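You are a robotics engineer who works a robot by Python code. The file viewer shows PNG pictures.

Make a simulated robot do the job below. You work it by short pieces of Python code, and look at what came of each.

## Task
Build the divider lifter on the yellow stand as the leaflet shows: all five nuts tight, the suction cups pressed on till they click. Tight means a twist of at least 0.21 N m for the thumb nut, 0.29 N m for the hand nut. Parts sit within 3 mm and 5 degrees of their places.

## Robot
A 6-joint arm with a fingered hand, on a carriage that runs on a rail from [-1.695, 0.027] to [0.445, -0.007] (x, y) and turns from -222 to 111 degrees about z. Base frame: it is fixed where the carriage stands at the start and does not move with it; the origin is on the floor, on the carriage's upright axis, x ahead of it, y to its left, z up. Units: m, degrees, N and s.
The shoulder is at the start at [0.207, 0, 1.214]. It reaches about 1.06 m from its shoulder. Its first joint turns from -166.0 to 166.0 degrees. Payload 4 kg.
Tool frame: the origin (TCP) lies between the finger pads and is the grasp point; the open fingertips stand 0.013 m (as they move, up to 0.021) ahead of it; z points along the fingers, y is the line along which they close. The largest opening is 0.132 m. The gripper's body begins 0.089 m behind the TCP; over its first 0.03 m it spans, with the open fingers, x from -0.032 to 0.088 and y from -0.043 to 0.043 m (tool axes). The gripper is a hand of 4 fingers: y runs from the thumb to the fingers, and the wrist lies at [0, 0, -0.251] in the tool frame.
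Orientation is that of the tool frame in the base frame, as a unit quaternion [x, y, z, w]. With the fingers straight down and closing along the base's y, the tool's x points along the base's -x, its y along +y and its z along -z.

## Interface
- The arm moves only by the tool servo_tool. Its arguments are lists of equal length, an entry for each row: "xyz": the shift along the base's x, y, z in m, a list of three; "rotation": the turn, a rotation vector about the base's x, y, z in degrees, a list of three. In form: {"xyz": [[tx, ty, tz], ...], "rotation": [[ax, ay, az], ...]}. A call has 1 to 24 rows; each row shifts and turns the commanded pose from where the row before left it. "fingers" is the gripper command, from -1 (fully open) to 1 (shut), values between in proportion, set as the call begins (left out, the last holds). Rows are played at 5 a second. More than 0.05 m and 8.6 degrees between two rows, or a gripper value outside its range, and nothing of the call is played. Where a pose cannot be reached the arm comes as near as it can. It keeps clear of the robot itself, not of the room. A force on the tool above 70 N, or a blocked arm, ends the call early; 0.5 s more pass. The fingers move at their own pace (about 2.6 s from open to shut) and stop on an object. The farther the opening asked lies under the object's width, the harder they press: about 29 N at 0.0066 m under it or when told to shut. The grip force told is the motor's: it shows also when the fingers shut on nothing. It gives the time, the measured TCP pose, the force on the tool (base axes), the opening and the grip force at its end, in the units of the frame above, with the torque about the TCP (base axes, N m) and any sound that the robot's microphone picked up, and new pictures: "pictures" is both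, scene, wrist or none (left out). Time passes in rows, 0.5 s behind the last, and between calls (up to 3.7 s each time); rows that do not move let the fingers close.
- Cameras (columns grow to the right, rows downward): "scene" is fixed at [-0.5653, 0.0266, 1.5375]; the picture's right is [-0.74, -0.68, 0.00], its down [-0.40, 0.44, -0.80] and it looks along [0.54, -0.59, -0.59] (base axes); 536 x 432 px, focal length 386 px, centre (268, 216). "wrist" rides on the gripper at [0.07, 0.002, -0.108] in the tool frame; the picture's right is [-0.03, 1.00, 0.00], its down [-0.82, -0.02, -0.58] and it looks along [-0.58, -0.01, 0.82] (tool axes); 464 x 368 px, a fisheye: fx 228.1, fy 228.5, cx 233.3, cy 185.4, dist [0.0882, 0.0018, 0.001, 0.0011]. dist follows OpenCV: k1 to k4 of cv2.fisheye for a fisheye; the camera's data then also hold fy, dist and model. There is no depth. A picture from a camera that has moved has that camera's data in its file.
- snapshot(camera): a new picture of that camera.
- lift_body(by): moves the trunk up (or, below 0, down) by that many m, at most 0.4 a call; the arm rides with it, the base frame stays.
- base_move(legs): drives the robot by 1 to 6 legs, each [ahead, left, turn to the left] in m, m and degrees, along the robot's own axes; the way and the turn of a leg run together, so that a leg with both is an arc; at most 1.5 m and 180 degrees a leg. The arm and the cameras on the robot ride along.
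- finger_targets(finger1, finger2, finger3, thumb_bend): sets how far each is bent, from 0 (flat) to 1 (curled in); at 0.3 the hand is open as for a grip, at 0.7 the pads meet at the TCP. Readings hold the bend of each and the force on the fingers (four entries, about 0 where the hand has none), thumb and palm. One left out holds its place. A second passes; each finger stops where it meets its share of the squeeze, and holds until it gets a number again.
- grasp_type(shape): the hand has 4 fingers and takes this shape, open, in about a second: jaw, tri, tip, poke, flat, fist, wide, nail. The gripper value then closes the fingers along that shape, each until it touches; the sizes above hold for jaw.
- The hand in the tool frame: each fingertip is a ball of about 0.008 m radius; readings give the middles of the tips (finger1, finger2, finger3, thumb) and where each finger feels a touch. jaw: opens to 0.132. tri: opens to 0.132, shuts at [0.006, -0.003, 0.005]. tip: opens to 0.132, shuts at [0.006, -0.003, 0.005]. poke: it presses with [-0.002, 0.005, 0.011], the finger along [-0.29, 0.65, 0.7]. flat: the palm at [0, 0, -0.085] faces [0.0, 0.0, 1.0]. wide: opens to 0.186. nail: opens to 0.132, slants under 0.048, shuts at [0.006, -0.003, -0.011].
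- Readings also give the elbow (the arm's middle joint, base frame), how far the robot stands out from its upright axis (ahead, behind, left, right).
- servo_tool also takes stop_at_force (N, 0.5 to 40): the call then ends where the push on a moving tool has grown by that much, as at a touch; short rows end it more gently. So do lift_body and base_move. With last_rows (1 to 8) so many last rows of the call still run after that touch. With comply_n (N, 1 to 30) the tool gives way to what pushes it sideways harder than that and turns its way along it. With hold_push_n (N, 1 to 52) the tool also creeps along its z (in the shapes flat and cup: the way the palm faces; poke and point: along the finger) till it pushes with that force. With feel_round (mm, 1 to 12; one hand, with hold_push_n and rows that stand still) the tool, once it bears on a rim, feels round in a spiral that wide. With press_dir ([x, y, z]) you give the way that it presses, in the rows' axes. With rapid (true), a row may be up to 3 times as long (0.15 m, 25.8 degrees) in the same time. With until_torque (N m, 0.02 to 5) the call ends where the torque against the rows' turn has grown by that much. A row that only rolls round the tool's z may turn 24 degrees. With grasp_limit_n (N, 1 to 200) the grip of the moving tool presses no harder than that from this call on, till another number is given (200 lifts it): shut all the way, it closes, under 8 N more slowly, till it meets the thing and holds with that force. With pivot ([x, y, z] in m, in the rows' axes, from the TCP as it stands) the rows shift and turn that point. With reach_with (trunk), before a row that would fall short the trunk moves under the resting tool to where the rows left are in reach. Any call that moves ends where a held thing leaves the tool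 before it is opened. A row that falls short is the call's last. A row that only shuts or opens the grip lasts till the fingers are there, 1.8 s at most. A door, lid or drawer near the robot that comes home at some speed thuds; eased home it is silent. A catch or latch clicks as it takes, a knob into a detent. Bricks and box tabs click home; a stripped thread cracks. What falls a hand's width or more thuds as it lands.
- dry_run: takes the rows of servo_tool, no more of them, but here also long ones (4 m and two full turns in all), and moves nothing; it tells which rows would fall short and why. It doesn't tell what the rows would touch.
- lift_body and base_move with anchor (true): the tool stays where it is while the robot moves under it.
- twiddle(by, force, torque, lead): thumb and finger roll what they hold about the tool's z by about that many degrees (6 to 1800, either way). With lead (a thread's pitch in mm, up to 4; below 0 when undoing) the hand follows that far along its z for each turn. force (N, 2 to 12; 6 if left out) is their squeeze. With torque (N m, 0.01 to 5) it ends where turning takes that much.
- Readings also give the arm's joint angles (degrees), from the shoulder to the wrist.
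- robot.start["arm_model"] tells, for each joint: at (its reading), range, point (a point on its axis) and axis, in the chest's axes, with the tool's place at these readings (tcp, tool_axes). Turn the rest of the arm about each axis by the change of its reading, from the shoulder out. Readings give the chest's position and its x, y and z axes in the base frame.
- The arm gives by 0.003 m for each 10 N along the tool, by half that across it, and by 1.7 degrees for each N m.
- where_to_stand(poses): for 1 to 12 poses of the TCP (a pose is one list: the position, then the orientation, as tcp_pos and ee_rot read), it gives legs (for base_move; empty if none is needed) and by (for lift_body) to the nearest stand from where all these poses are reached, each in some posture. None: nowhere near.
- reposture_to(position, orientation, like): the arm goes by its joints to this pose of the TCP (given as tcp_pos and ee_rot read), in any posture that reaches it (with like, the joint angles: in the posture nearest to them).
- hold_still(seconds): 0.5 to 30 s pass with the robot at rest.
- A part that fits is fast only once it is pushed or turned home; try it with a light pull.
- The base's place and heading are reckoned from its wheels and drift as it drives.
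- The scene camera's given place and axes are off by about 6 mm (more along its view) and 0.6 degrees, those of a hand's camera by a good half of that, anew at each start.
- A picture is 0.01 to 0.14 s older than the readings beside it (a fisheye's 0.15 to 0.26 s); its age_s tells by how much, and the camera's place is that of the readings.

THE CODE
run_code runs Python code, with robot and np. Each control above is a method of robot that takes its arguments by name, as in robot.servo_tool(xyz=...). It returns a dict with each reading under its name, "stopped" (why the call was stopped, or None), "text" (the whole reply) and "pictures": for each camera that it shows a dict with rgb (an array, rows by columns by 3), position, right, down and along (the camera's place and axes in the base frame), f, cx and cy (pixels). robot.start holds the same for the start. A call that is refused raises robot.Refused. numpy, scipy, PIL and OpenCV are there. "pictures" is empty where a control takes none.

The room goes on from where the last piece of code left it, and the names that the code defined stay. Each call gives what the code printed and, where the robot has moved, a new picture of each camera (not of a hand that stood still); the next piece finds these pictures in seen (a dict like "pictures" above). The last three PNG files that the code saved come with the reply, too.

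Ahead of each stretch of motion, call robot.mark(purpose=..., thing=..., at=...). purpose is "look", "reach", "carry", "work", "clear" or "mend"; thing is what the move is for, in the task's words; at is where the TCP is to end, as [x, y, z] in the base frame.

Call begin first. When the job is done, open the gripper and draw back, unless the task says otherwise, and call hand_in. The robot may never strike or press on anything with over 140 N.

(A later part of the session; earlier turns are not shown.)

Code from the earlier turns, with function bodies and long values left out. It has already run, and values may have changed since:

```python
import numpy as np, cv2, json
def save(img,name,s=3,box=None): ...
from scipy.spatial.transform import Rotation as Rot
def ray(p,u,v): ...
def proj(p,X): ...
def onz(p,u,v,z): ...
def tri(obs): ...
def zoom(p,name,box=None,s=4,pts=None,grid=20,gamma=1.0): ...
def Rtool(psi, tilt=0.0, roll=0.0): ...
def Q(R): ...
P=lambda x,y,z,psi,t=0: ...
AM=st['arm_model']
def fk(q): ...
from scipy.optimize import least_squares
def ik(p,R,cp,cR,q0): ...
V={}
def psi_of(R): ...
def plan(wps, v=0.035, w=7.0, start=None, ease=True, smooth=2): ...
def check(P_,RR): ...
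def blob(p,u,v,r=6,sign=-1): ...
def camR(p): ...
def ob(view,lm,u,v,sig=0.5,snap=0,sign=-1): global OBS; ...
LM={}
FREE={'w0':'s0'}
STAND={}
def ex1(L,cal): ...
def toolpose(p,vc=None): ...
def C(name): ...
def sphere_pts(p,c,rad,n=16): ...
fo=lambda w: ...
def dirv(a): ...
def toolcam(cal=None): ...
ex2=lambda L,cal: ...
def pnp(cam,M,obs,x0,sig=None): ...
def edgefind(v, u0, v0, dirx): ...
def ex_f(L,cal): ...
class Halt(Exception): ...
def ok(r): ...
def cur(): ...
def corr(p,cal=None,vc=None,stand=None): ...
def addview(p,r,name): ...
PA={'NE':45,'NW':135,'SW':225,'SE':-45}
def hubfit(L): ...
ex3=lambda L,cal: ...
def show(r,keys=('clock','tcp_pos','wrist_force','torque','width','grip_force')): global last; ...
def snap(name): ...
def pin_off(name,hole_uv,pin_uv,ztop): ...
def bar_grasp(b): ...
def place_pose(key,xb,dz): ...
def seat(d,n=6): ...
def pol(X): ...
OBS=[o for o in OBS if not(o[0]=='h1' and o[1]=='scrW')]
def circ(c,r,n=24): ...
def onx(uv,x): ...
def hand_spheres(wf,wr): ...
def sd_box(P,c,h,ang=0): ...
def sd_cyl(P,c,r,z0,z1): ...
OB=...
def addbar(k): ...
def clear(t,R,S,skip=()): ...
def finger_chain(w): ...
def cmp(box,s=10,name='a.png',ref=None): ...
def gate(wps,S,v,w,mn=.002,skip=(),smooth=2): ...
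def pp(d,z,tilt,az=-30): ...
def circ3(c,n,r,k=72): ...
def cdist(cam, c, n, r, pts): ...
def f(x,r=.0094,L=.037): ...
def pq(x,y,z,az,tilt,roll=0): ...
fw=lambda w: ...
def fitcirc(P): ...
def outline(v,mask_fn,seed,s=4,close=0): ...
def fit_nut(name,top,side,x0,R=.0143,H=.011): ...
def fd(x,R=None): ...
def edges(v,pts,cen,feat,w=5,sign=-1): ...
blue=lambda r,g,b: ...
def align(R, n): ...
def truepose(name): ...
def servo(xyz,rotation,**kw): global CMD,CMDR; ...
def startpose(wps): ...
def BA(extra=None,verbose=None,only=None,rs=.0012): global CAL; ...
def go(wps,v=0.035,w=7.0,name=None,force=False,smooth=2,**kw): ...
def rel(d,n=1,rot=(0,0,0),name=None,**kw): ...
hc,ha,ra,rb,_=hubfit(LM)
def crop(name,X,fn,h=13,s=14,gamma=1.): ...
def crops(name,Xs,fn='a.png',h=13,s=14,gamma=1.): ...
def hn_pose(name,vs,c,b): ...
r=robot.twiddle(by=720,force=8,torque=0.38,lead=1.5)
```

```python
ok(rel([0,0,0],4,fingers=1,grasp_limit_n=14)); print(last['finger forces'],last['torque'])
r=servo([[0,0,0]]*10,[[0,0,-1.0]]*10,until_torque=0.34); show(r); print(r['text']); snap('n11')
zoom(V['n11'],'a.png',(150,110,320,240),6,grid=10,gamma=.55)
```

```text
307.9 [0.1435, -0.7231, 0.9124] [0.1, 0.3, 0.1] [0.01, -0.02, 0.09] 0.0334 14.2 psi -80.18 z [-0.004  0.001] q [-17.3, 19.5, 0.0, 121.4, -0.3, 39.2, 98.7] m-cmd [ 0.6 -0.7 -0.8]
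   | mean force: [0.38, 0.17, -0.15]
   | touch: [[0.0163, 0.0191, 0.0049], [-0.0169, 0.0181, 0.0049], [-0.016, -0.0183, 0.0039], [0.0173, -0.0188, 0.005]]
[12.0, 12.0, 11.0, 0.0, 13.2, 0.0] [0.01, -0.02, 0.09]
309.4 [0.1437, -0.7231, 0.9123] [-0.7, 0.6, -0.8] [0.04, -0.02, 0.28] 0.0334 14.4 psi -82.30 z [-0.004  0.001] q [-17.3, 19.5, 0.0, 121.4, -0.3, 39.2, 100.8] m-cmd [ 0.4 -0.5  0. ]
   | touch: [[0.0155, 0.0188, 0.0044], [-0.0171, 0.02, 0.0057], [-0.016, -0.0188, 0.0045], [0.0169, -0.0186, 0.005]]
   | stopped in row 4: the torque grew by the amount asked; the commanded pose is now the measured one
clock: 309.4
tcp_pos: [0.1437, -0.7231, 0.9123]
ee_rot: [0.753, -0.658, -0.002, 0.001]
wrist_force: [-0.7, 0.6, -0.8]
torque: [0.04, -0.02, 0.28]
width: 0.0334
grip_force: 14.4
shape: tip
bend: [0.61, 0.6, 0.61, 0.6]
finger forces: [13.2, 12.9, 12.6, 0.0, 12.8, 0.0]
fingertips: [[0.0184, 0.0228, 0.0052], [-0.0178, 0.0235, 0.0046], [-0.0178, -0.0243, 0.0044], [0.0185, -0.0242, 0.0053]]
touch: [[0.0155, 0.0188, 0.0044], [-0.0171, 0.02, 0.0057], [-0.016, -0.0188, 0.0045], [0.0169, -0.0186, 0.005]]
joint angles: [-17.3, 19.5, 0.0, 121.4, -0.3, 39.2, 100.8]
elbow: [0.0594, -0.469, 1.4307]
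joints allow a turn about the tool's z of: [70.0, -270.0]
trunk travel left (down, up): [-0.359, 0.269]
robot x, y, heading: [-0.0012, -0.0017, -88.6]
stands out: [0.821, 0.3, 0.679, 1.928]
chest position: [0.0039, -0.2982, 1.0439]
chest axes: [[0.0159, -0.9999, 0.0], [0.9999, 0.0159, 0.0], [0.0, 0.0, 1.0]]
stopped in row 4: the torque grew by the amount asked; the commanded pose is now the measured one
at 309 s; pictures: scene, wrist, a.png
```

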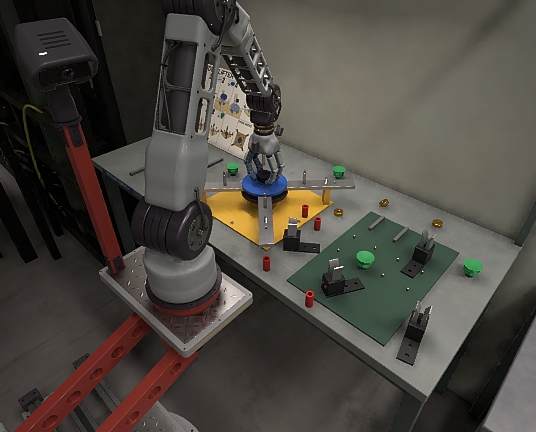

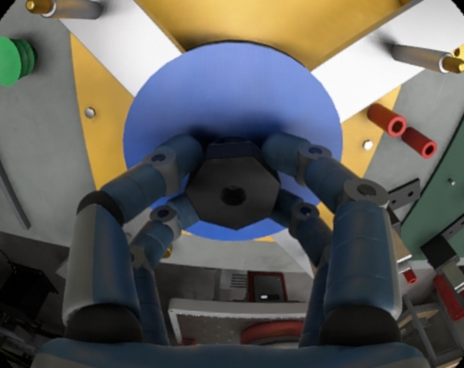

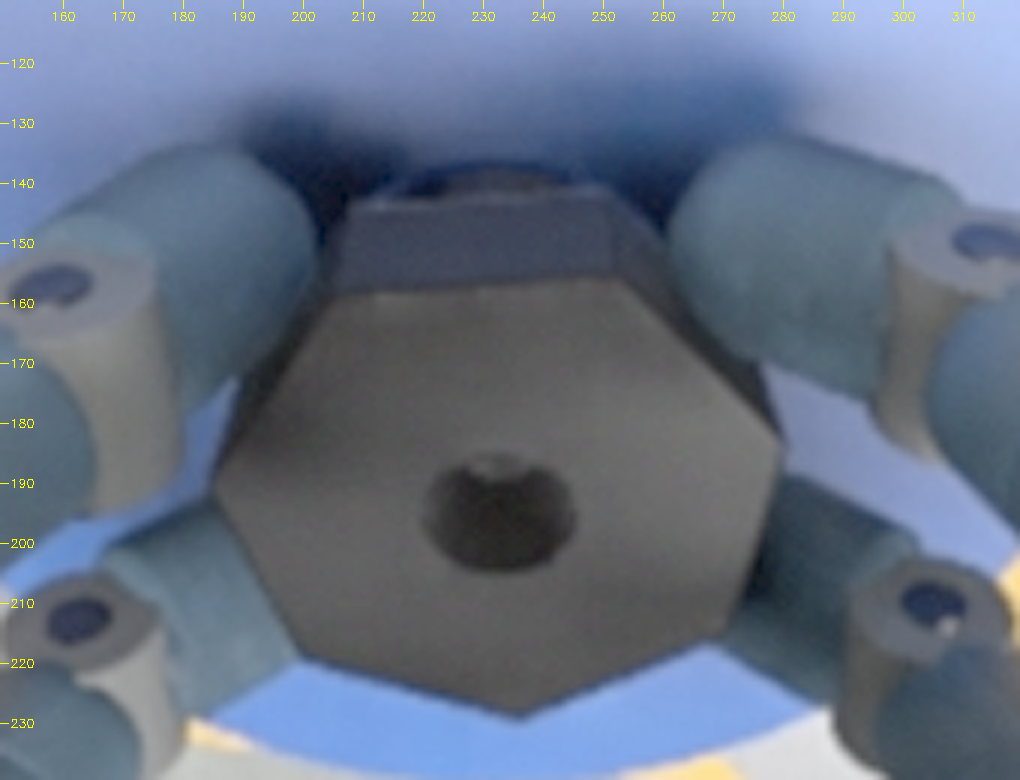

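```python
cp=np.array(last['chest position']);cR=np.array(last['chest axes']).T
def ikg(p,R,cp_=None):
    c=cp if cp_ is None else cp_; W=np.array(p)-.251*R[:,2]; phi=np.degrees(np.arctan2(W[1]-c[1],W[0]-c[0])); q7=(phi-psi_of(R)+90+180)%360-180
    return ik(p,R,c,cR,[-88.9-phi,25,0,110,0,45,q7])
for k in PA:
    a=PA[k]+ha; p=np.r_[(hc+.257*dirv(a))[:2],.915]
    for tl in (-10,0,10,15,20): print(k,tl,ikg(p,Rtool(a+180,tl)))
    print(k,'nut',ikg(np.r_[(hc+.1934*dirv(a))[:2],.899],Rtool(a+180)))
for n,p,a in [('g1',[-.052,-.624,.835],-144.3),('g2',[-.24,-.56,.838],-116),('g3',[-.353,-.83,.838],90),('g4',[-.45,-.583,.835],105)]:
    for tl in (-10,0,10,15): print(n,tl,ikg(p,Rtool(a,tl)))
```

```text
NE -10 (array([ -58.1,   16.3,    0. ,  126.8,  -15. ,   40.4, -153.5]), 0.0)
NE 0 (array([ -52.1,   15. ,    0. ,  128.1,    0. ,   36.9, -171.2]), 0.0)
NE 10 (array([ -45.9,   15. ,    0. ,  129. ,   16.9,   36.8, -191. ]), 0.0)
NE 15 (array([-42.9,  15.5,   0. , 129.2,  24.8,  38. , 159.5]), 0.0)
NE 20 (array([-39.9,  16.3,   0. , 129.4,  32. ,  40.1, 150.8]), 0.0)
NE nut (array([-43.1,  16.3,   0. , 129.6,   0. ,  34.1, 179.8]), 0.0)
NW -10 (array([ 19.3,  -5.6,   0. , 155.9,  20.3,  26.4,   9.4]), 0.0)
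NW 0 (array([ 10.1,  -3.2,   0. , 152.5,   0. ,  30.7,  36.6]), 0.0)
NW 10 (array([  2.7,   0.9,   0. , 148.8, -11.7,  37.8,  53.8]), 0.0)
NW 15 (array([ -0.4,   3.4,   0. , 146.9, -15.3,  41.8,  59.6]), 0.0)
NW 20 (array([ -3.1,   6.1,   0. , 145. , -17.9,  45.8,  64.2]), 0.0)
NW nut (array([ -0.2,   4.5,   0. , 147.5,   0. ,  28. ,  46.9]), 0.0)
SW -10 (array([  7.7,  40.3,   0. ,  84. ,   7. ,  63.7, -54.5]), 0.0)
SW 0 (array([  5.1,  36. ,   0. ,  91.5,   0. ,  52.5, -48.4]), 0.0)
SW 10 (array([  2.2,  32.7,   0. ,  98.3, -10.4,  42.3, -38.2]), 0.0)
SW 15 (array([  0.6,  31.4,   0. , 101.6, -17.7,  37.8, -30.8]), 0.0)
SW 20 (array([ -1. ,  30.4,   0. , 104.6, -26.8,  34.1, -21.4]), 0.0)
SW nut (array([  0.7,  32.1,   0. , 101.7,   0. ,  46.2, -44. ]), 0.0)
SE -10 (array([ -27.8,   53.5,    0. ,   58.2,   -2.7,   78. , -104.7]), 0.0)
SE 0 (array([ -26.8,   46.6,    0. ,   71.2,    0. ,   62.2, -106.5]), 0.0)
SE 10 (array([ -25.7,   41.2,    0. ,   82.3,    4.1,   47. , -110.1]), 0.0)
SE 15 (array([ -25.1,   39. ,    0. ,   87.3,    7.3,   39.6, -113.2]), 0.0)
SE 20 (array([ -24.5,   37.2,    0. ,   92. ,   11.9,   32.4, -117.8]), 0.0)
SE nut (array([ -25.2,   39.7,    0. ,   87.3,    0. ,   53. , -108.1]), 0.0)
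g1 -10 (array([  4.8,  17.6,   0. , 147.6, -42.8,  11.4, 182.2]), 0.0)
g1 0 (array([ 10.6,  19. ,   0. , 142.9,   0. ,  18. , 134.6]), 0.0)
g1 10 (array([ 15.5,  22. ,   0. , 137.9,  13.5,  28.5, 117.4]), 0.0)
g1 15 (array([ 17.5,  23.9,   0. , 135.2,  16.5,  33.9, 112.9]), 0.0)
g2 -10 (array([ 46.2,  18.1,   0. , 145.2,  24.6,   7.9,  46.7]), 0.0)
g2 0 (array([ 43.9,  20.6,   0. , 138.6,   0. ,  20.8,  73. ]), 0.0)
g2 10 (array([ 42. ,  24.4,   0. , 131.8,  -4.7,  33.5,  79. ]), 0.0)
g2 15 (array([ 41.3,  26.6,   0. , 128.5,  -5.8,  39.6,  80.5]), 0.0)
g3 -10 (array([  32.7,   50.7,    0. ,   76.5,   -6. ,   61.4, -118.5]), 0.0)
g3 0 (array([  34.8,   46. ,    0. ,   85.6,    0. ,   48.3, -123.9]), 0.0)
g3 10 (array([  37.1,   42.5,    0. ,   93.8,   10. ,   36. , -133.9]), 0.0)
g3 15 (array([  38.3,   41.2,    0. ,   97.5,   18. ,   30.6, -142.1]), 0.0)
g4 -10 (array([  54.5,   37.4,    0. ,  105. ,  -13.9,   42.1, -147.8]), 0.0)
g4 0 (array([  58.8,   35.7,    0. ,  107.8,    0. ,   36.5, -162.9]), 0.0)
g4 10 (array([  63.4,   35.1,    0. ,  110. ,   17.6,   34. , -182. ]), 0.0)
g4 15 (array([  65.7,   35.2,    0. ,  110.8,   26.9,   34.2, -192.2]), 0.0)
at 309 s; pictures: none, as the robot has not moved
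```

```python
import inspect
s=robot.snapshot(camera='scene'); 
sc=s['pictures']['scene'] if 'pictures' in s else s
zoom(sc,'a.png',None,2,grid=40)
zoom(V['leaf'],'b.png',None,3,grid=0)
```

```text
at 309 s; pictures: a.png, b.png
```

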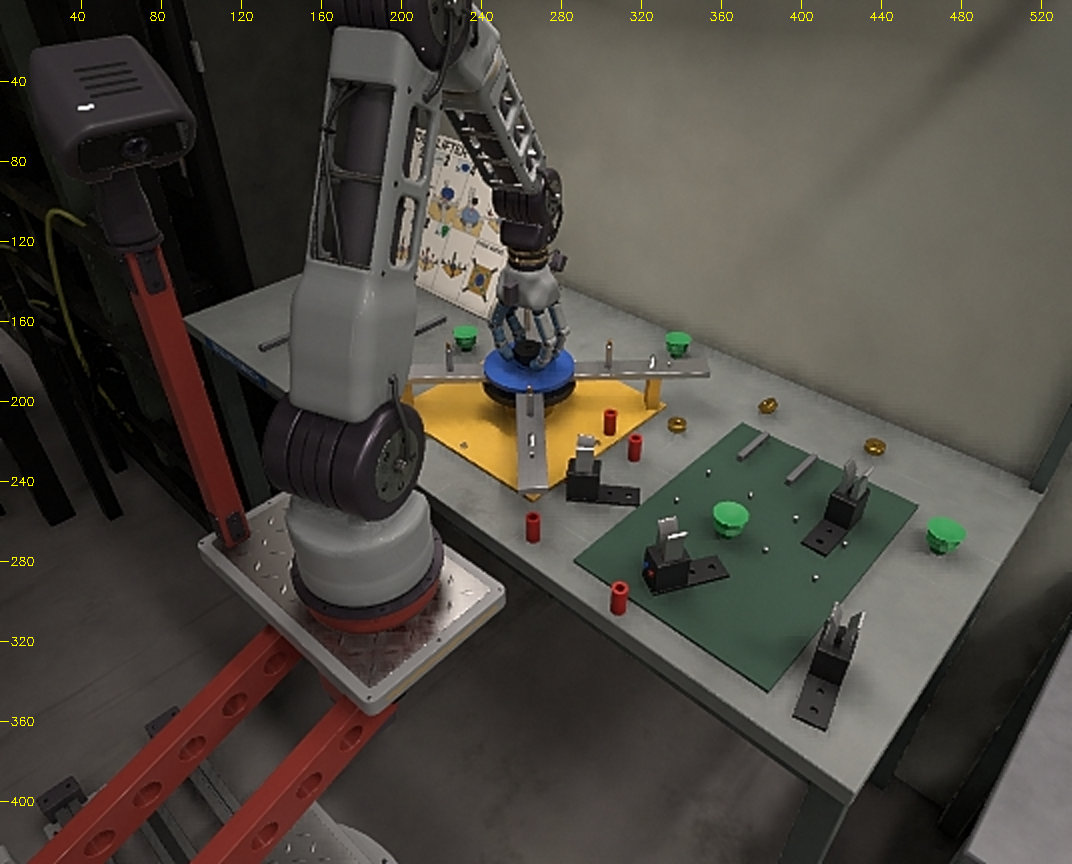

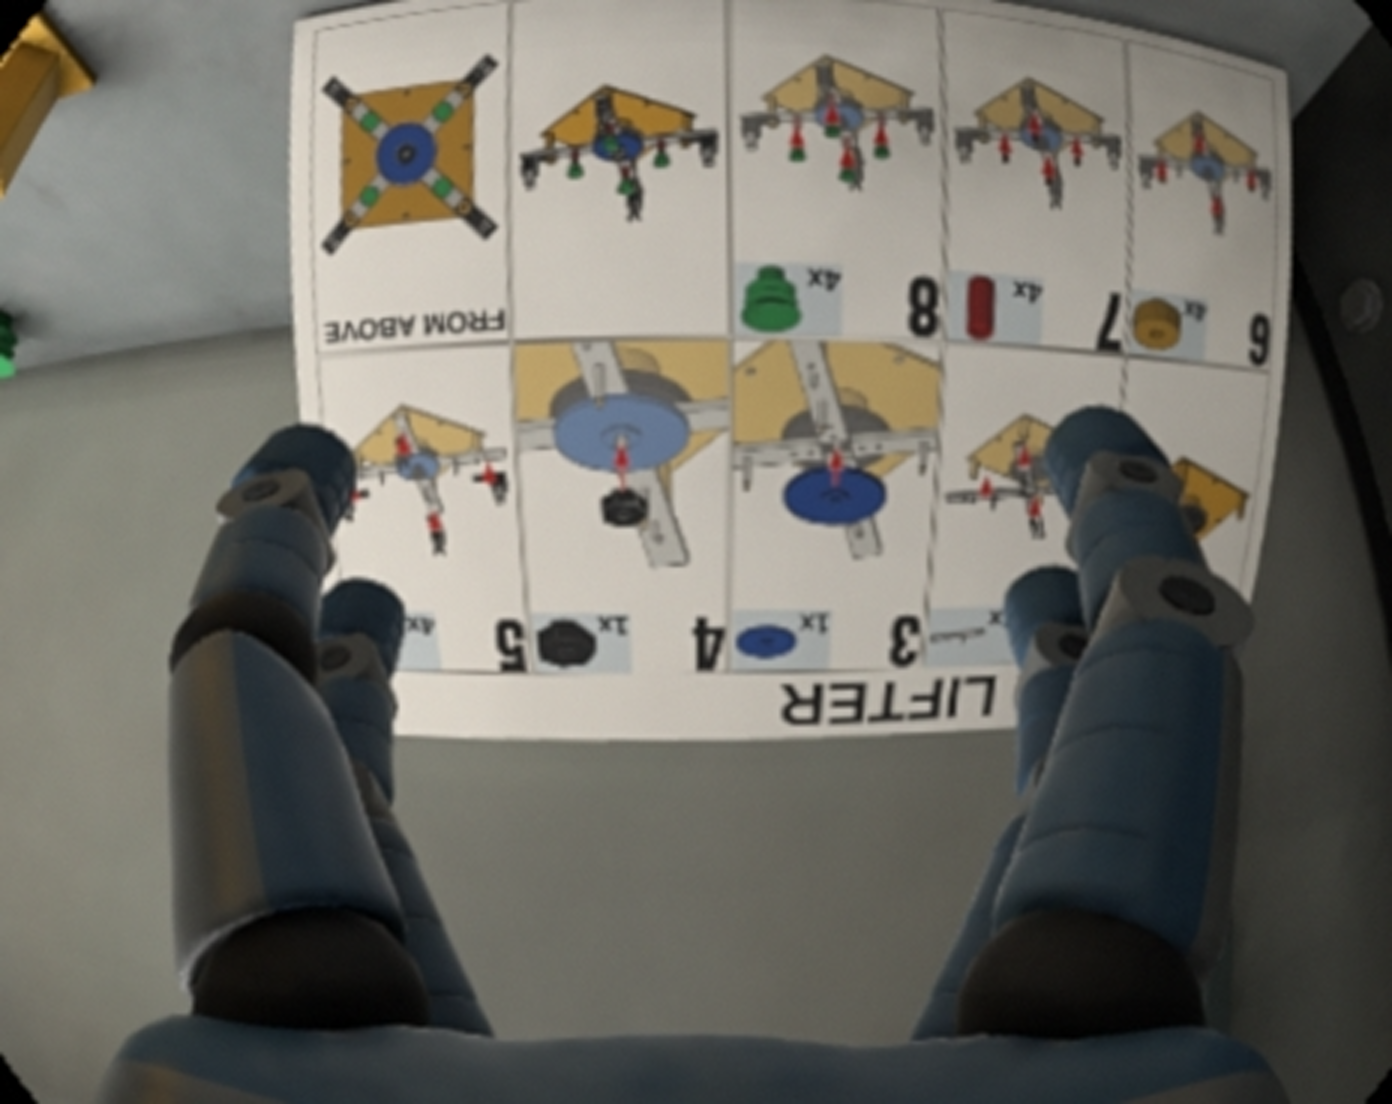

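```python
print({k:np.round(v,4).tolist() for k,v in LM.items()})
print([(o[0],o[1],round(o[2],1),round(o[3],1)) for o in OBS if o[1].startswith('g')])
print(FREE,STAND)
X=np.array([-.052,-.624,.85])
for n in V:
    try:
        p=C(n); q=proj(p,X); d=X-p['position']
        if 20<q[0]<444 and 10<q[1]<330 and d@p['along']>0: print(n,np.round(q),round(np.linalg.norm(d),3))
    except Exception as e: pass
```

```text
{'b1a': [0.6716, -0.5409, 0.8228], 'b1b': [0.6477, -0.5417, 0.8228], 'b1t': [0.5823, -0.5439, 0.8725], 'b2a': [0.6694, -0.6448, 0.8229], 'b2b': [0.6455, -0.6434, 0.8228], 'b2t': [0.5802, -0.6384, 0.8719], 'b3a': [0.6711, -0.7388, 0.8228], 'b3b': [0.6473, -0.7359, 0.8228], 'b4a': [0.6285, -0.8368, 0.8228], 'b4b': [0.605, -0.8325, 0.8228], 'b4t': [0.5403, -0.8204, 0.8715], 'leafBR': [0.4064, -0.8854, 0.8018], 'tabc': [0.8689, -0.4897, 0.7956], 'pNEb': [0.1874, -0.6801, 0.8788], 'pSEb': [0.1861, -0.7649, 0.8788], 'postSE': [0.2843, -0.8649, 0.8677], 'scrE': [0.2896, -0.7239, 0.8094], 'scrS': [0.1423, -0.8666, 0.8094], 'pNEa': [0.1701, -0.6968, 0.8788], 'pNWa': [0.1191, -0.6961, 0.8787], 'pNWb': [0.1023, -0.6789, 0.8788], 'pSWa': [0.1184, -0.7471, 0.8788], 'pSWb': [0.1012, -0.7638, 0.8788], 'scrW': [-0.0008, -0.7199, 0.8094], 'stud': [0.1443, -0.722, 0.9059], 'pSEa': [0.1694, -0.7478, 0.8788], 'scrN': [0.1464, -0.5772, 0.809], 'cup1': [0.1119, -0.6228, 0.8441], 'cup3': [-0.2513, -0.6865, 0.8407], 'gh1': [-0.0839, -0.6457, 0.8047], 'gj1': [-0.0347, -0.6286, 0.8947], 'gj2': [-0.0537, -0.6428, 0.8947], 'gj3': [-0.0517, -0.6056, 0.8947], 'gj4': [-0.0703, -0.6195, 0.8952], 'dhole': [-0.218, -1.0037, 0.8107], 'matSE': [-0.1344, -0.9229, 0.8025], 'nut3': [-0.1399, -0.9789, 0.8175], 'nut4': [-0.319, -0.9963, 0.8151], 'g2h1': [-0.258, -0.5925, 0.8086], 'g2h2': [-0.2703, -0.6173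, 0.8099], 'gh2': [-0.1059, -0.6613, 0.8042], 'hnut': [-0.2223, -0.8426, 0.832], 'mp1': [-0.1665, -0.6923, 0.8135], 'nut1': [0.2249, -0.5295, 0.8163], 'nut2': [-0.0651, -0.8397, 0.8155], 'sl1': [0.0034, -0.7548, 0.8457], 'sl2': [-0.0573, -0.7385, 0.8374]}
[('s1h', 'gj1', 249.3, 269.0), ('c1h', 'gj1', 424.7, 232.5), ('s1h', 'gj2', 286.3, 283.5), ('c1h', 'gj2', 450.0, 222.5), ('s1h', 'gj3', 230.5, 313.8), ('c1h', 'gj3', 417.5, 254.0), ('s1h', 'gj4', 266.8, 328.3), ('c1h', 'gj4', 441.7, 245.0), ('s1h', 'gh1', 286.0, 293.0), ('c1h', 'gh1', 413.8, 166.7), ('m0', 'gh1', 222.7, 188.3), ('m0', 'g2h1', 224.7, 261.3), ('m0', 'g2h2', 238.3, 263.0), ('m0', 'gh2', 236.3, 197.0), ('m1', 'gh1', 186.0, 90.0), ('m1', 'gh2', 204.0, 102.0), ('m1', 'g2h1', 197.0, 204.7), ('m1', 'g2h2', 213.3, 207.7), ('m1', 'gj1', 129.5, 66.5), ('m1', 'gj2', 152.3, 80.3)]
{'w0': 's0', 'S': 's0', 'w1': 'sA', 'leaf': 'sA', 'b4h': 'sA', 'b4g': 'sA', 'b4r': 'sA', 'b4g2': 'sA', 'b4l': 'sA', 'h1': 'sA', 'h2': 'sA', 'h3': 'sA', 'b3g': 'sA', 'b3l': 'sA', 'h4': 'sA', 'h5': 'sA', 'b2g': 'sA', 'b2l': 'sA', 'h6': 'sA', 'h7': 'sA', 'c1h': 'sA', 'c1g': 'sA', 'c1c': 'sA', 'c1p': 'sA', 'tip0': 'sA', 's1h': 'sA', 's1i': 'sA', 's1g': 'sA', 's1c': 'sA', 's1o': 'sA', 's1p': 'sA', 's1q': 'sA', 's1r': 'sA', 'b1g': 'sA', 'b1l': 'sA', 'h8': 'sA', 'h9': 'sA', 'm0': 'sA'} {'s0': array([-0.0002,  0.001 , -0.0014]), 'sA': array([0.    , 0.0002, 0.0007])}
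S [291. 233.] 1.081
c1h [405. 203.] 0.241
c1g [436. 244.] 0.214
c1c [436. 244.] 0.215
c1p [443. 322.] 0.502
tip0 [391. 287.] 0.513
s1h [253. 285.] 0.184
s1i [258. 324.] 0.166
s1o [251. 299.] 0.203
h8 [312. 213.] 0.213
h9 [319. 226.] 0.205
m0 [199. 194.] 0.309
m1 [149.  78.] 0.261
d15 [67. 28.] 0.287
n4 [51. 41.] 0.315
n5 [50. 42.] 0.314
n8 [396. 215.] 0.313
n10 [377. 239.] 0.315
n11 [382. 235.] 0.314
at 309 s; pictures: none, as the robot has not moved
```

```python
zoom(V['s1h'],'a.png',(190,220,370,368),7,grid=10,gamma=.55)
zoom(V['m1'],'b.png',(100,30,260,240),5,grid=10,gamma=.55)
zoom(V['m0'],'c.png',(150,150,300,300),7,grid=10,gamma=.55)
```

```text
at 309 s; pictures: a.png, b.png, c.png
```

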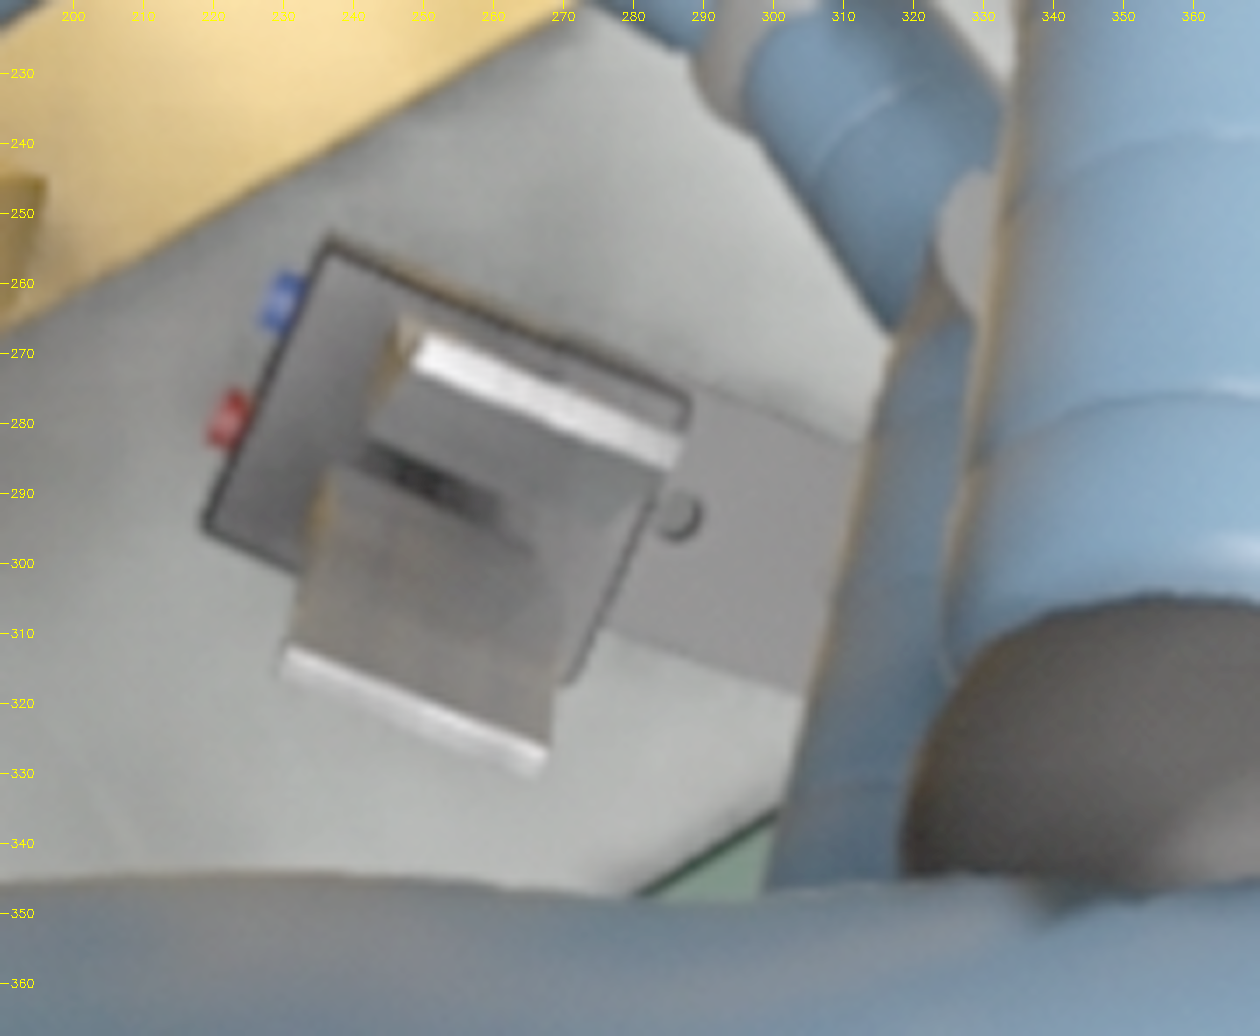

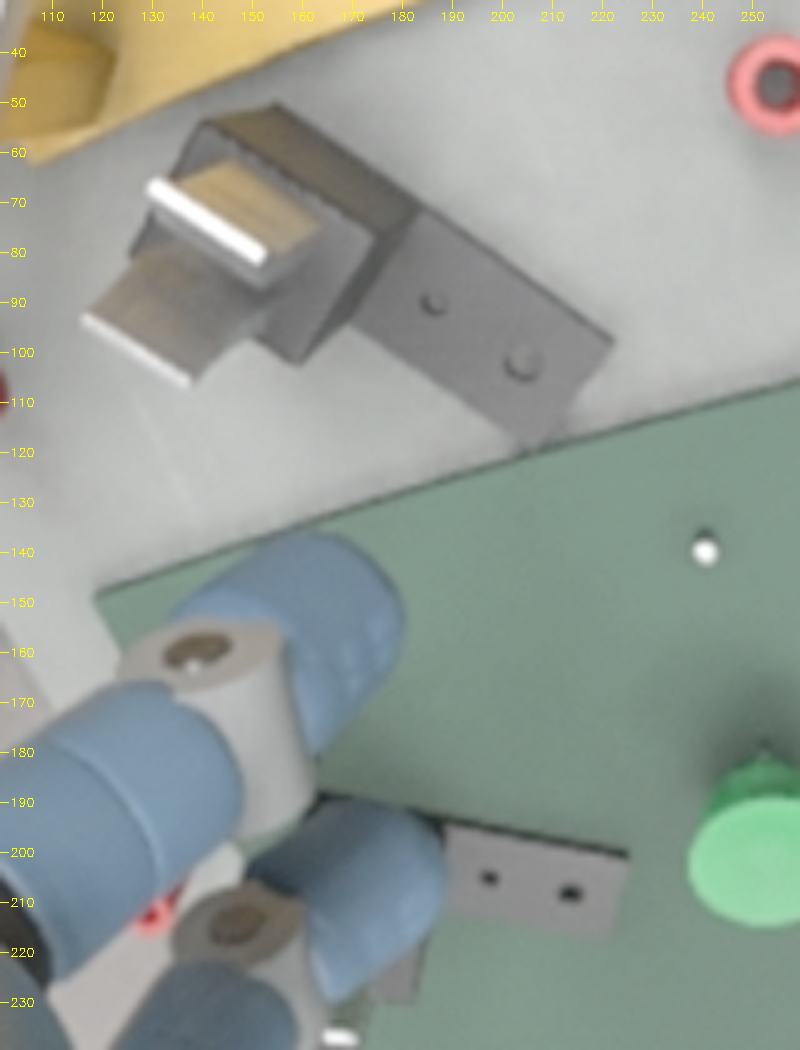

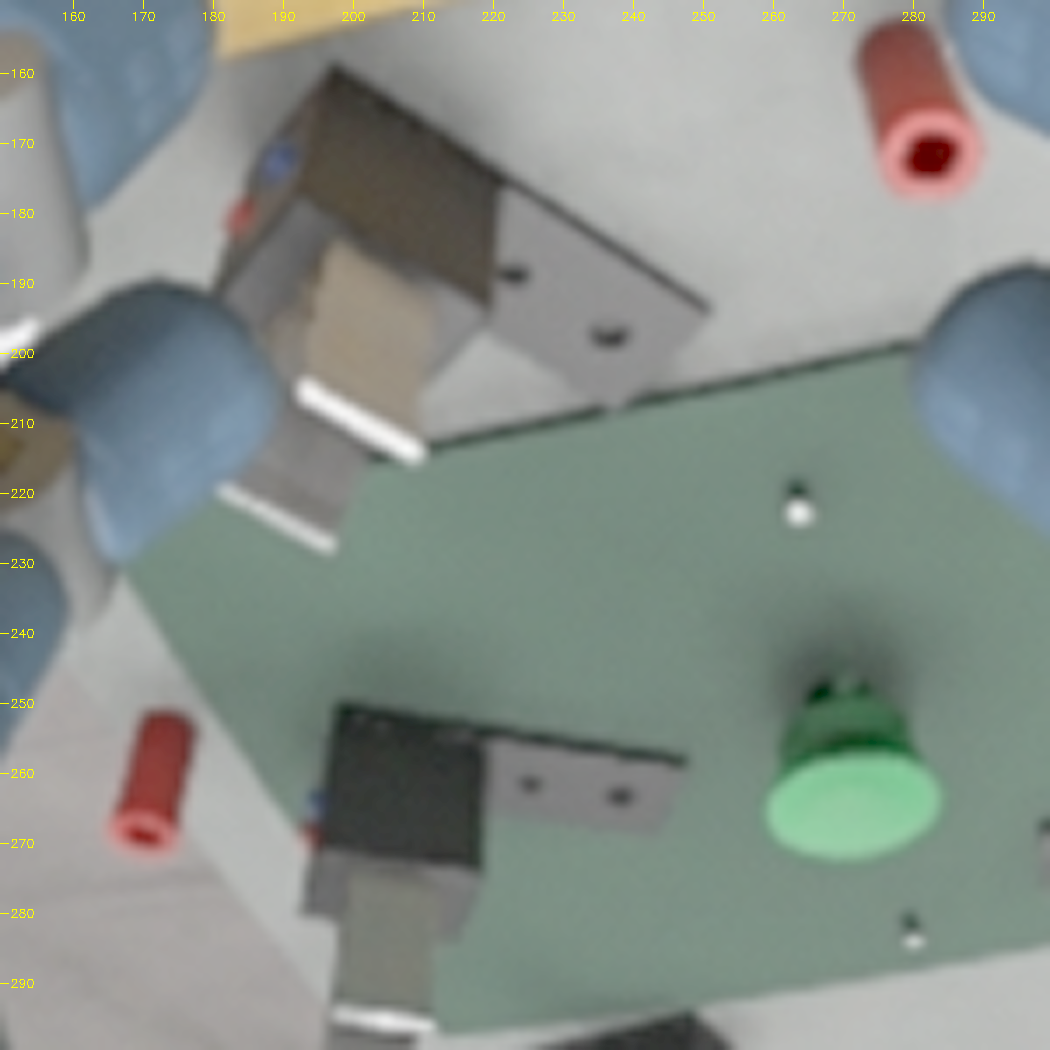

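```python
def gmodel(a,b,H,L,h1,h2,jz,ja,jb,t=.004):
    M={}
    for sx,nx in((1,'i'),(-1,'o')):
        for sy,ny in((1,'L'),(-1,'R')):
            M['t'+nx+ny]=[sx*a,sy*b,H]; M['j'+nx+ny]=[sx*ja,sy*jb,jz]
    for sy,ny in((1,'L'),(-1,'R')):
        M['bo'+ny]=[-a,sy*b,0]; M['eb'+ny]=[L,sy*b,0]; M['et'+ny]=[L,sy*b,t]
    M['h1']=[h1,0,t]; M['h2']=[h2,0,t]
    return {k:np.array(v) for k,v in M.items()}
O={'s1h':dict(toL=(236.5,253.3),tiL=(288.5,276.3),toR=(218.2,294.7),tiR=(271.5,317.3),h1=(286,293),joL=(249.3,269),jiL=(286.3,283.5),joR=(230.5,313.8),jiR=(266.8,328.3)),
   'm1':dict(toL=(140.3,54),tiL=(174.7,76.5),tiR=(159.3,102.5),toR=(125.5,79.5),boL=(154.5,50),ebL=(222.5,97.7),h1=(186,90),h2=(204,102),joL=(129.5,66.5),jiL=(152.3,80.8),joR=(116,93.3),jiR=(137.5,106)),
   'm0':dict(boL=(197.3,158.7),toL=(192.5,177.7),tiL=(219.5,193.5),ebL=(251,193.5),h1=(222.7,188.3),h2=(236.3,197),joL=(192.3,205),jiL=(209.7,214.3),joR=(181,219.3),jiR=(197,227.7))}
def f(x):
    M=gmodel(*x[4:]); R=Rot.from_euler('z',x[3]); 
    return np.r_[np.concatenate([proj(C(v),x[:3]+R.apply(M[k]))-uv for v,o in O.items() for k,uv in o.items()]),(x[2]-.8)*1000]
r=least_squares(f,[-.052,-.624,.8,np.radians(-144.3),.023,.018,.05,.08,.037,.064,.095,.012,.014],x_scale=.001)
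print(np.round(r.x,4),np.degrees(r.x[3]),np.round(np.abs(r.fun).max(),2),np.round(r.fun.std(),2))
GD=r.x[4:].copy(); GM=gmodel(*GD); G1=r.x[:4].copy()
print(hc,ha,PA)
print(AM['range'])
cp=np.array(last['chest position']);cR=np.array(last['chest axes']).T
for t in (15,20,25):
  for z in (.83,.95): print('g1',t,z,ikg([G1[0],G1[1],z],Rtool(np.degrees(G1[3]),t)))
  for z in (.911,.95): print('NW',t,z,ikg(np.r_[hc[:2]+.257*dirv(PA['NW'])[:2],z],Rtool(PA['NW']+180,t)))
```

```text
[-0.0528 -0.6241  0.8004 -2.5239  0.0222  0.0172  0.049   0.0807  0.0377  0.0647  0.0936  0.0117  0.0143] -144.60717487483743 1.1 0.43
[ 0.1443 -0.7219  0.8788] -0.7922044956824374 {'NE': 45, 'NW': 135, 'SW': 225, 'SE': -45}
[[-164.0, 164.0], [-84.0, 118.0], [0.0, 0.0], [2.0, 147.0], [-164.0, 164.0], [-115.0, 115.0], [-172.0, 172.0]]
g1 15 0.83 (array([ 17.7,  24.7,   0. , 135.3,  16.9,  33.1, 112.6]), 0.0)
g1 15 0.95 (array([ 17.7,   9.3,   0. , 130.8,  11.6,  52.4, 119.7]), 0.0)
NW 15 0.911 (array([ -0. ,   4.2,   0. , 146.9, -16. ,  40.9,  59.1]), 0.0)
NW 15 0.95 (array([ -0. ,  -1.4,   0. , 144.4, -13.8,  48.8,  56.1]), 0.0)
g1 20 0.83 (array([ 19.6,  26.8,   0. , 132.6,  18.8,  38.5, 109.3]), 0.0)
g1 20 0.95 (array([ 19.6,  11.8,   0. , 128.6,  13.9,  56.8, 116.6]), 0.0)
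NW 20 0.911 (array([ -2.8,   6.9,   0. , 144.9, -18.6,  45. ,  63.9]), 0.0)
NW 20 0.95 (array([ -2.8,   1.3,   0. , 142.6, -16.5,  52.5,  60.7]), 0.0)
g1 25 0.83 (array([ 21.2,  29.1,   0. , 129.9,  20.1,  43.8, 106.9]), 0.0)
g1 25 0.95 (array([ 21.2,  14.5,   0. , 126.4,  15.8,  61.1, 114. ]), 0.0)
NW 25 0.911 (array([ -5.2,   9.8,   0. , 143. , -20.6,  49. ,  67.6]), 0.0)
NW 25 0.95 (array([ -5.2,   4.3,   0. , 140.9, -18.6,  56.2,  64.4]), 0.0)
at 309 s; pictures: none, as the robot has not moved
```

```python
for k in ('bar1','stem1'): OB.pop(k,None)
OB['disc']=lambda P: sd_cyl(P,hc,.078,.881,.893)
OB['hnut']=lambda P: sd_cyl(P,hc,.024,.89,.918)
def armpt(k,r,z,lat=0): 
    a=PA[k]+ha; return np.r_[hc[:2]+r*dirv(a)[:2]+lat*dirv(a+90)[:2],z]
for k in PA:
    OB['stud'+k]=(lambda k:lambda P: np.minimum(sd_cyl(P,armpt(k,.1934,0),.0035,.881,.903),sd_cyl(P,armpt(k,.2204,0),.003,.881,.892)))(k)
def add_grip(name,pos,psi):
    pos=np.array(pos,float); d=dirv(psi)
    OB[name+'b']=lambda P: np.minimum(sd_box(P,pos+[0,0,.0247],np.array([.0225,.0175,.0247]),psi),sd_box(P,pos+.05*d+[0,0,.002],np.array([.031,.0175,.002]),psi))
    OB[name+'j']=lambda P: sd_box(P,pos+[0,0,.072],np.array([.012,.0165,.0225]),psi)
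add_grip('g1',G1[:3],np.degrees(G1[3]))
def ggrasp(G,tilt,h=.029):
    psi=np.degrees(G[3]); R=Rtool(psi,tilt); return np.array(G[:3])+[0,0,h]-.0045*R[:,2],R
pg,Rg=ggrasp(G1,20); print(pg)
S=hand_spheres(.064,.064)
for z in (0,.02,.05,.08): print(z,clear(pg+[0,0,z],Rg,S)[:4])
p0,R0=cur()
wps=[(p0+[0,0,.04],R0),(np.array([.07,-.69,.968]),Rtool(-106,8)),(np.array([-.02,-.645,.962]),Rtool(-135,17)),(pg+[0,0,.085],Rg)]
gate(wps,S,.03,7,mn=.001,skip=('stud','hnut'))
robot.mark(purpose='clear',thing='hand nut',at=(p0+[0,0,.04]).tolist())
r=ok(rel([0,0,0],1,fingers=fo(.058),grasp_limit_n=200))
```

```text
[-0.0541 -0.625   0.8336]
0 [(np.float64(0.0137), 'table'), (np.float64(0.0145), 'g1b'), (np.float64(0.0166), 'g1j'), (np.float64(0.0191), 'plate')]
0.02 [(np.float64(0.0145), 'g1b'), (np.float64(0.016), 'g1j'), (np.float64(0.024), 'barNW'), (np.float64(0.0337), 'table')]
0.05 [(np.float64(0.016), 'g1j'), (np.float64(0.0228), 'barNW'), (np.float64(0.0242), 'g1b'), (np.float64(0.0446), 'studNW')]
0.08 [(np.float64(0.0172), 'g1j'), (np.float64(0.0377), 'barNW'), (np.float64(0.0494), 'studNW'), (np.float64(0.0496), 'g1b')]
clearance 0.0192 g1j row 12 of 13
310.8 [0.1437, -0.7231, 0.9124] [-0.3, -0.1, 0.7] [0.03, -0.02, -0.03] 0.058 0.0 psi -82.94 z [-0.003  0.003] q [-17.3, 19.5, 0.0, 121.4, -0.3, 39.2, 101.4] m-cmd [ 0.4 -0.5  0.1]
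   | mean force: [-0.2, 0.1, -0.31]
at 311 s; pictures: scene, wrist
```

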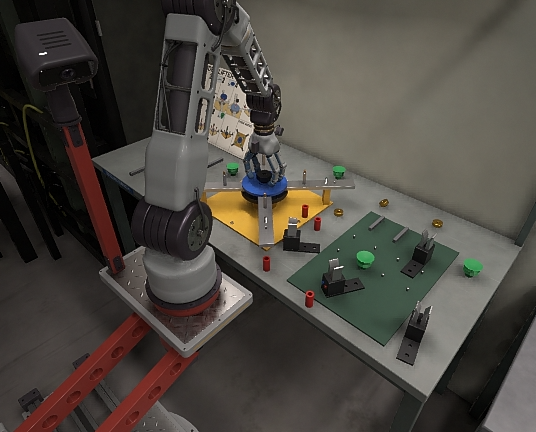

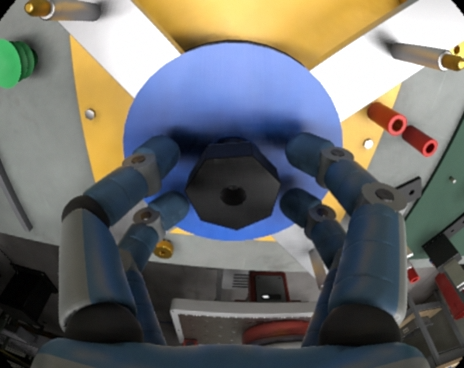

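```python
robot.mark(purpose='reach',thing='gripper',at=pg.tolist())
r=ok(go(wps,v=.03,w=7,name='g1h',fingers=fo(.064)))
def gpts(G,keys=None):
    R=Rot.from_euler('z',G[3]); return {k:np.array(G[:3])+R.apply(v) for k,v in GM.items() if keys is None or k in keys}
def gshow(name,G,fn='a.png',s=6,gamma=.55,keys=('tiL','tiR','toL','toR','jiL','jiR','joL','joR','etL','etR','h1','h2'),m=15):
    P=gpts(G,keys); q={k:proj(C(name),v) for k,v in P.items()}; Q=np.array(list(q.values()))
    zoom(V[name],fn,(Q[:,0].min()-m,Q[:,1].min()-m,Q[:,0].max()+m,Q[:,1].max()+m),s,pts=Q,grid=10,gamma=gamma)
    print({k:np.round(v,1).tolist() for k,v in q.items()})
gshow('g1h',G1)
zoom(V['g1h'],'b.png',None,3,pts=[proj(C('g1h'),armpt('NW',r_,z)) for r_,z in((.1934,.881),(.1934,.902),(.2204,.881),(.2204,.892),(.125,.93))],grid=20)
```

```text
313.8 [-0.0545, -0.6244, 0.9204] [-0.4, -0.5, -0.9] [0.0, 0.0, -0.03] 0.0633 0.1 psi -144.87 z [0.284 0.197] q [20.1, 15.3, 0.0, 130.0, 14.8, 52.2, 114.8] m-cmd [-0.3  0.4  1.3]
   err mm [-0.4  0.6  1.8]
{'tiL': [204.7, 84.2], 'jiL': [205.7, 138.9], 'tiR': [254.4, 82.7], 'jiR': [254.0, 137.7], 'toL': [211.0, 131.3], 'joL': [209.9, 164.2], 'toR': [252.4, 130.2], 'joR': [252.6, 163.2], 'etL': [202.1, -16.3], 'etR': [251.5, -18.2], 'h1': [229.1, 38.6], 'h2': [227.7, 4.5]}
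at 314 s; pictures: scene, wrist, a.png, b.png
```

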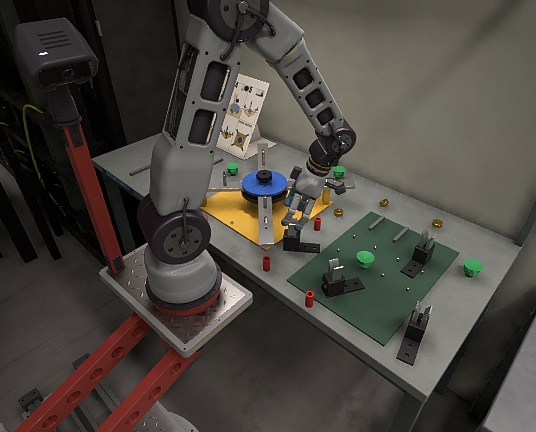

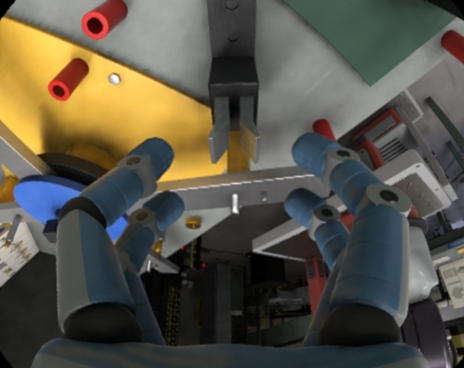

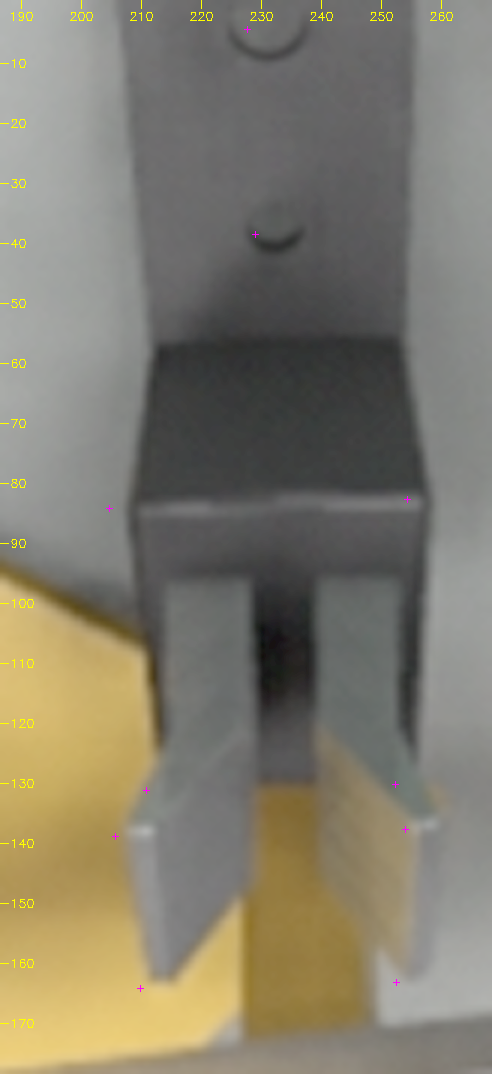

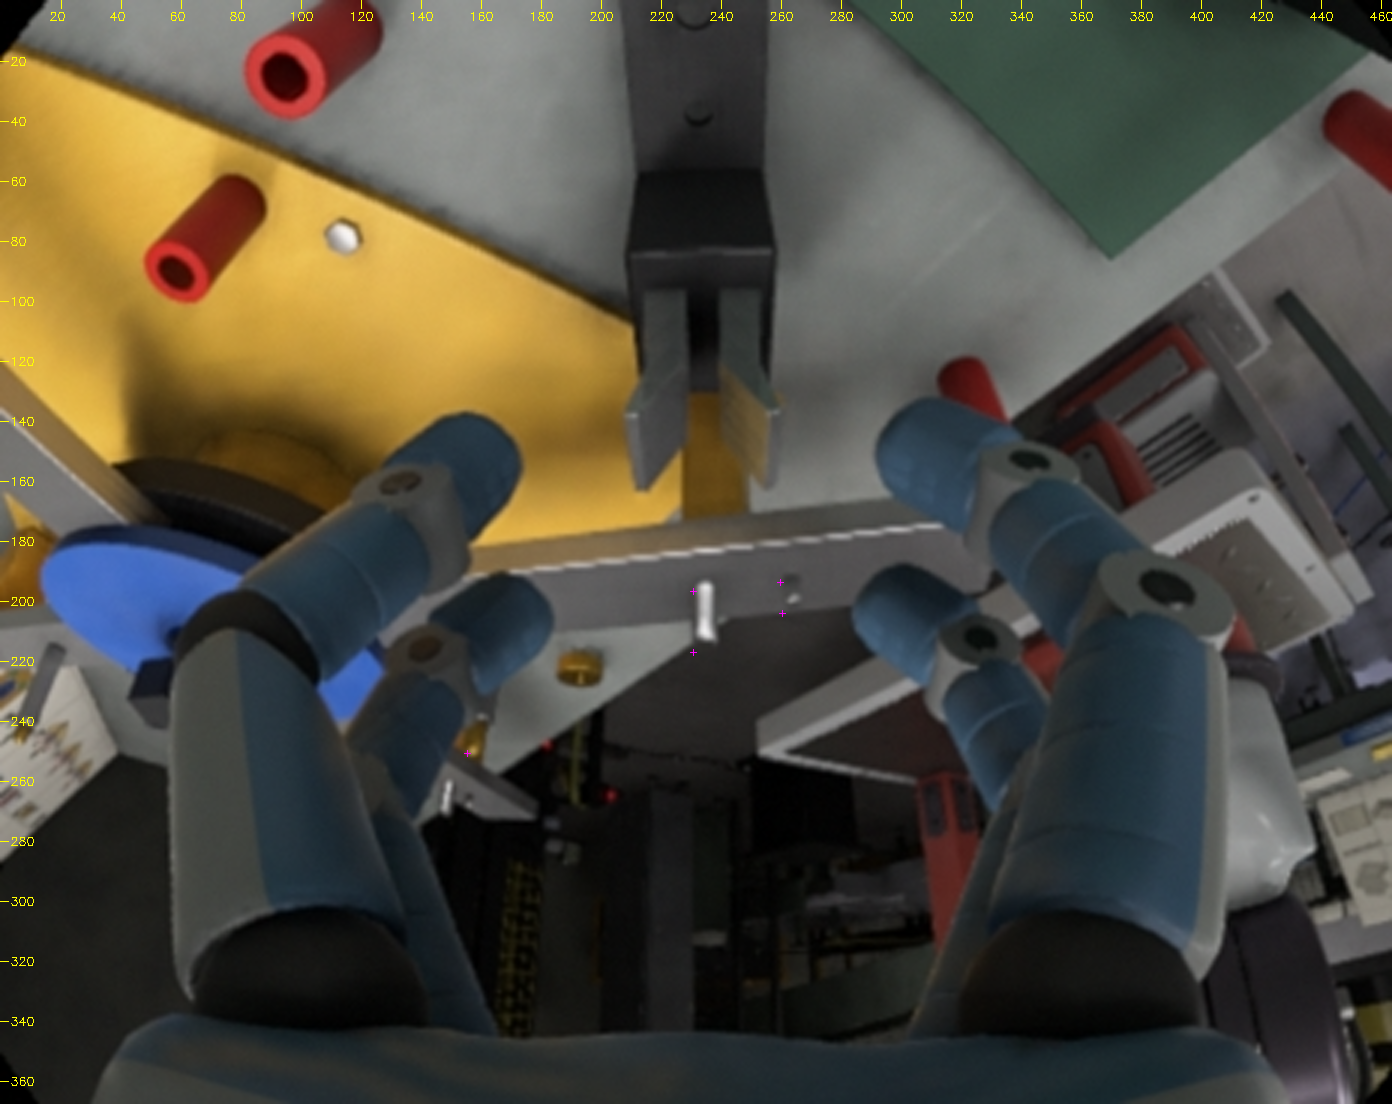

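```python
def gfit(name,o,G0,z=None):
    cam=C(name); z=G0[2] if z is None else z
    def f(x):
        R=Rot.from_euler('z',x[3]); return np.r_[np.concatenate([proj(cam,x[:3]+R.apply(GM[k]))-uv for k,uv in o.items()]),(x[2]-z)*500]
    r=least_squares(f,G0,x_scale=.001); print('G',np.round(r.x[:3],4),round(np.degrees(r.x[3]),2),'res',np.round(r.fun,1)); return r.x
G1n=gfit('g1h',dict(tiL=(208.2,84.5),tiR=(258,82.7),jiL=(209.7,138),jiR=(257.8,136.5),joL=(213.5,162.5),joR=(255.7,161.7),h1=(232.3,37.3),h2=(231,3.5)),G1)
for k in('scrW',): print(proj(C('g1h'),LM[k]))
for nm,uv,z in (('sl1',(58.5,90),.8455),('sl2',(94.5,24),.8375),('stud base',(235,195.5),.881),('pin base',(263.5,193),.881)):
    print(nm,onz(C('g1h'),*uv,z))
print(armpt('NW',.1934,.881),armpt('NW',.2204,.881))
```

```text
G [-0.0543 -0.6222  0.7996] -144.67 res [ 0.  -1.2 -0.3 -0.7 -0.  -0.3  0.2  0.1 -0.1  0.6  0.3  0.5 -0.2  0.7  0.   0.5 -0.4]
[111.6255  79.8156]
sl1 [ 0.0008 -0.7533  0.8455]
sl2 [-0.0603 -0.7367  0.8375]
stud base [ 0.0055 -0.581   0.881 ]
pin base [-0.0122 -0.5616  0.881 ]
[ 0.0094 -0.5833  0.881 ] [-0.0094 -0.5639  0.881 ]
at 314 s; pictures: none, as the robot has not moved
```

```python
pg,Rg=ggrasp(G1n,20); pg[2]+=.0005
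r=ok(go([(pg,Rg)],v=.018,name='g1g'))
gshow('g1g',G1n,s=4)
```

```text
315.6 [-0.0548, -0.6251, 0.8352] [-0.7, -0.6, 1.0] [0.02, 0.04, -0.02] 0.0633 0.0 psi -144.76 z [0.28  0.199] q [19.8, 26.3, 0.0, 132.4, 18.4, 39.4, 109.6] m-cmd [ 0.4 -1.2  1.8]
   err mm [ 0.8 -2.   1.9]
{'tiL': [197.1, 184.6], 'jiL': [201.1, 291.1], 'tiR': [273.2, 182.9], 'jiR': [272.9, 290.0], 'toL': [208.6, 225.8], 'joL': [208.4, 298.3], 'toR': [264.5, 224.6], 'joR': [266.7, 297.4], 'etL': [188.8, 14.0], 'etR': [272.3, 11.3], 'h1': [233.3, 96.4], 'h2': [231.7, 47.1]}
at 316 s; pictures: scene, wrist, a.png
```

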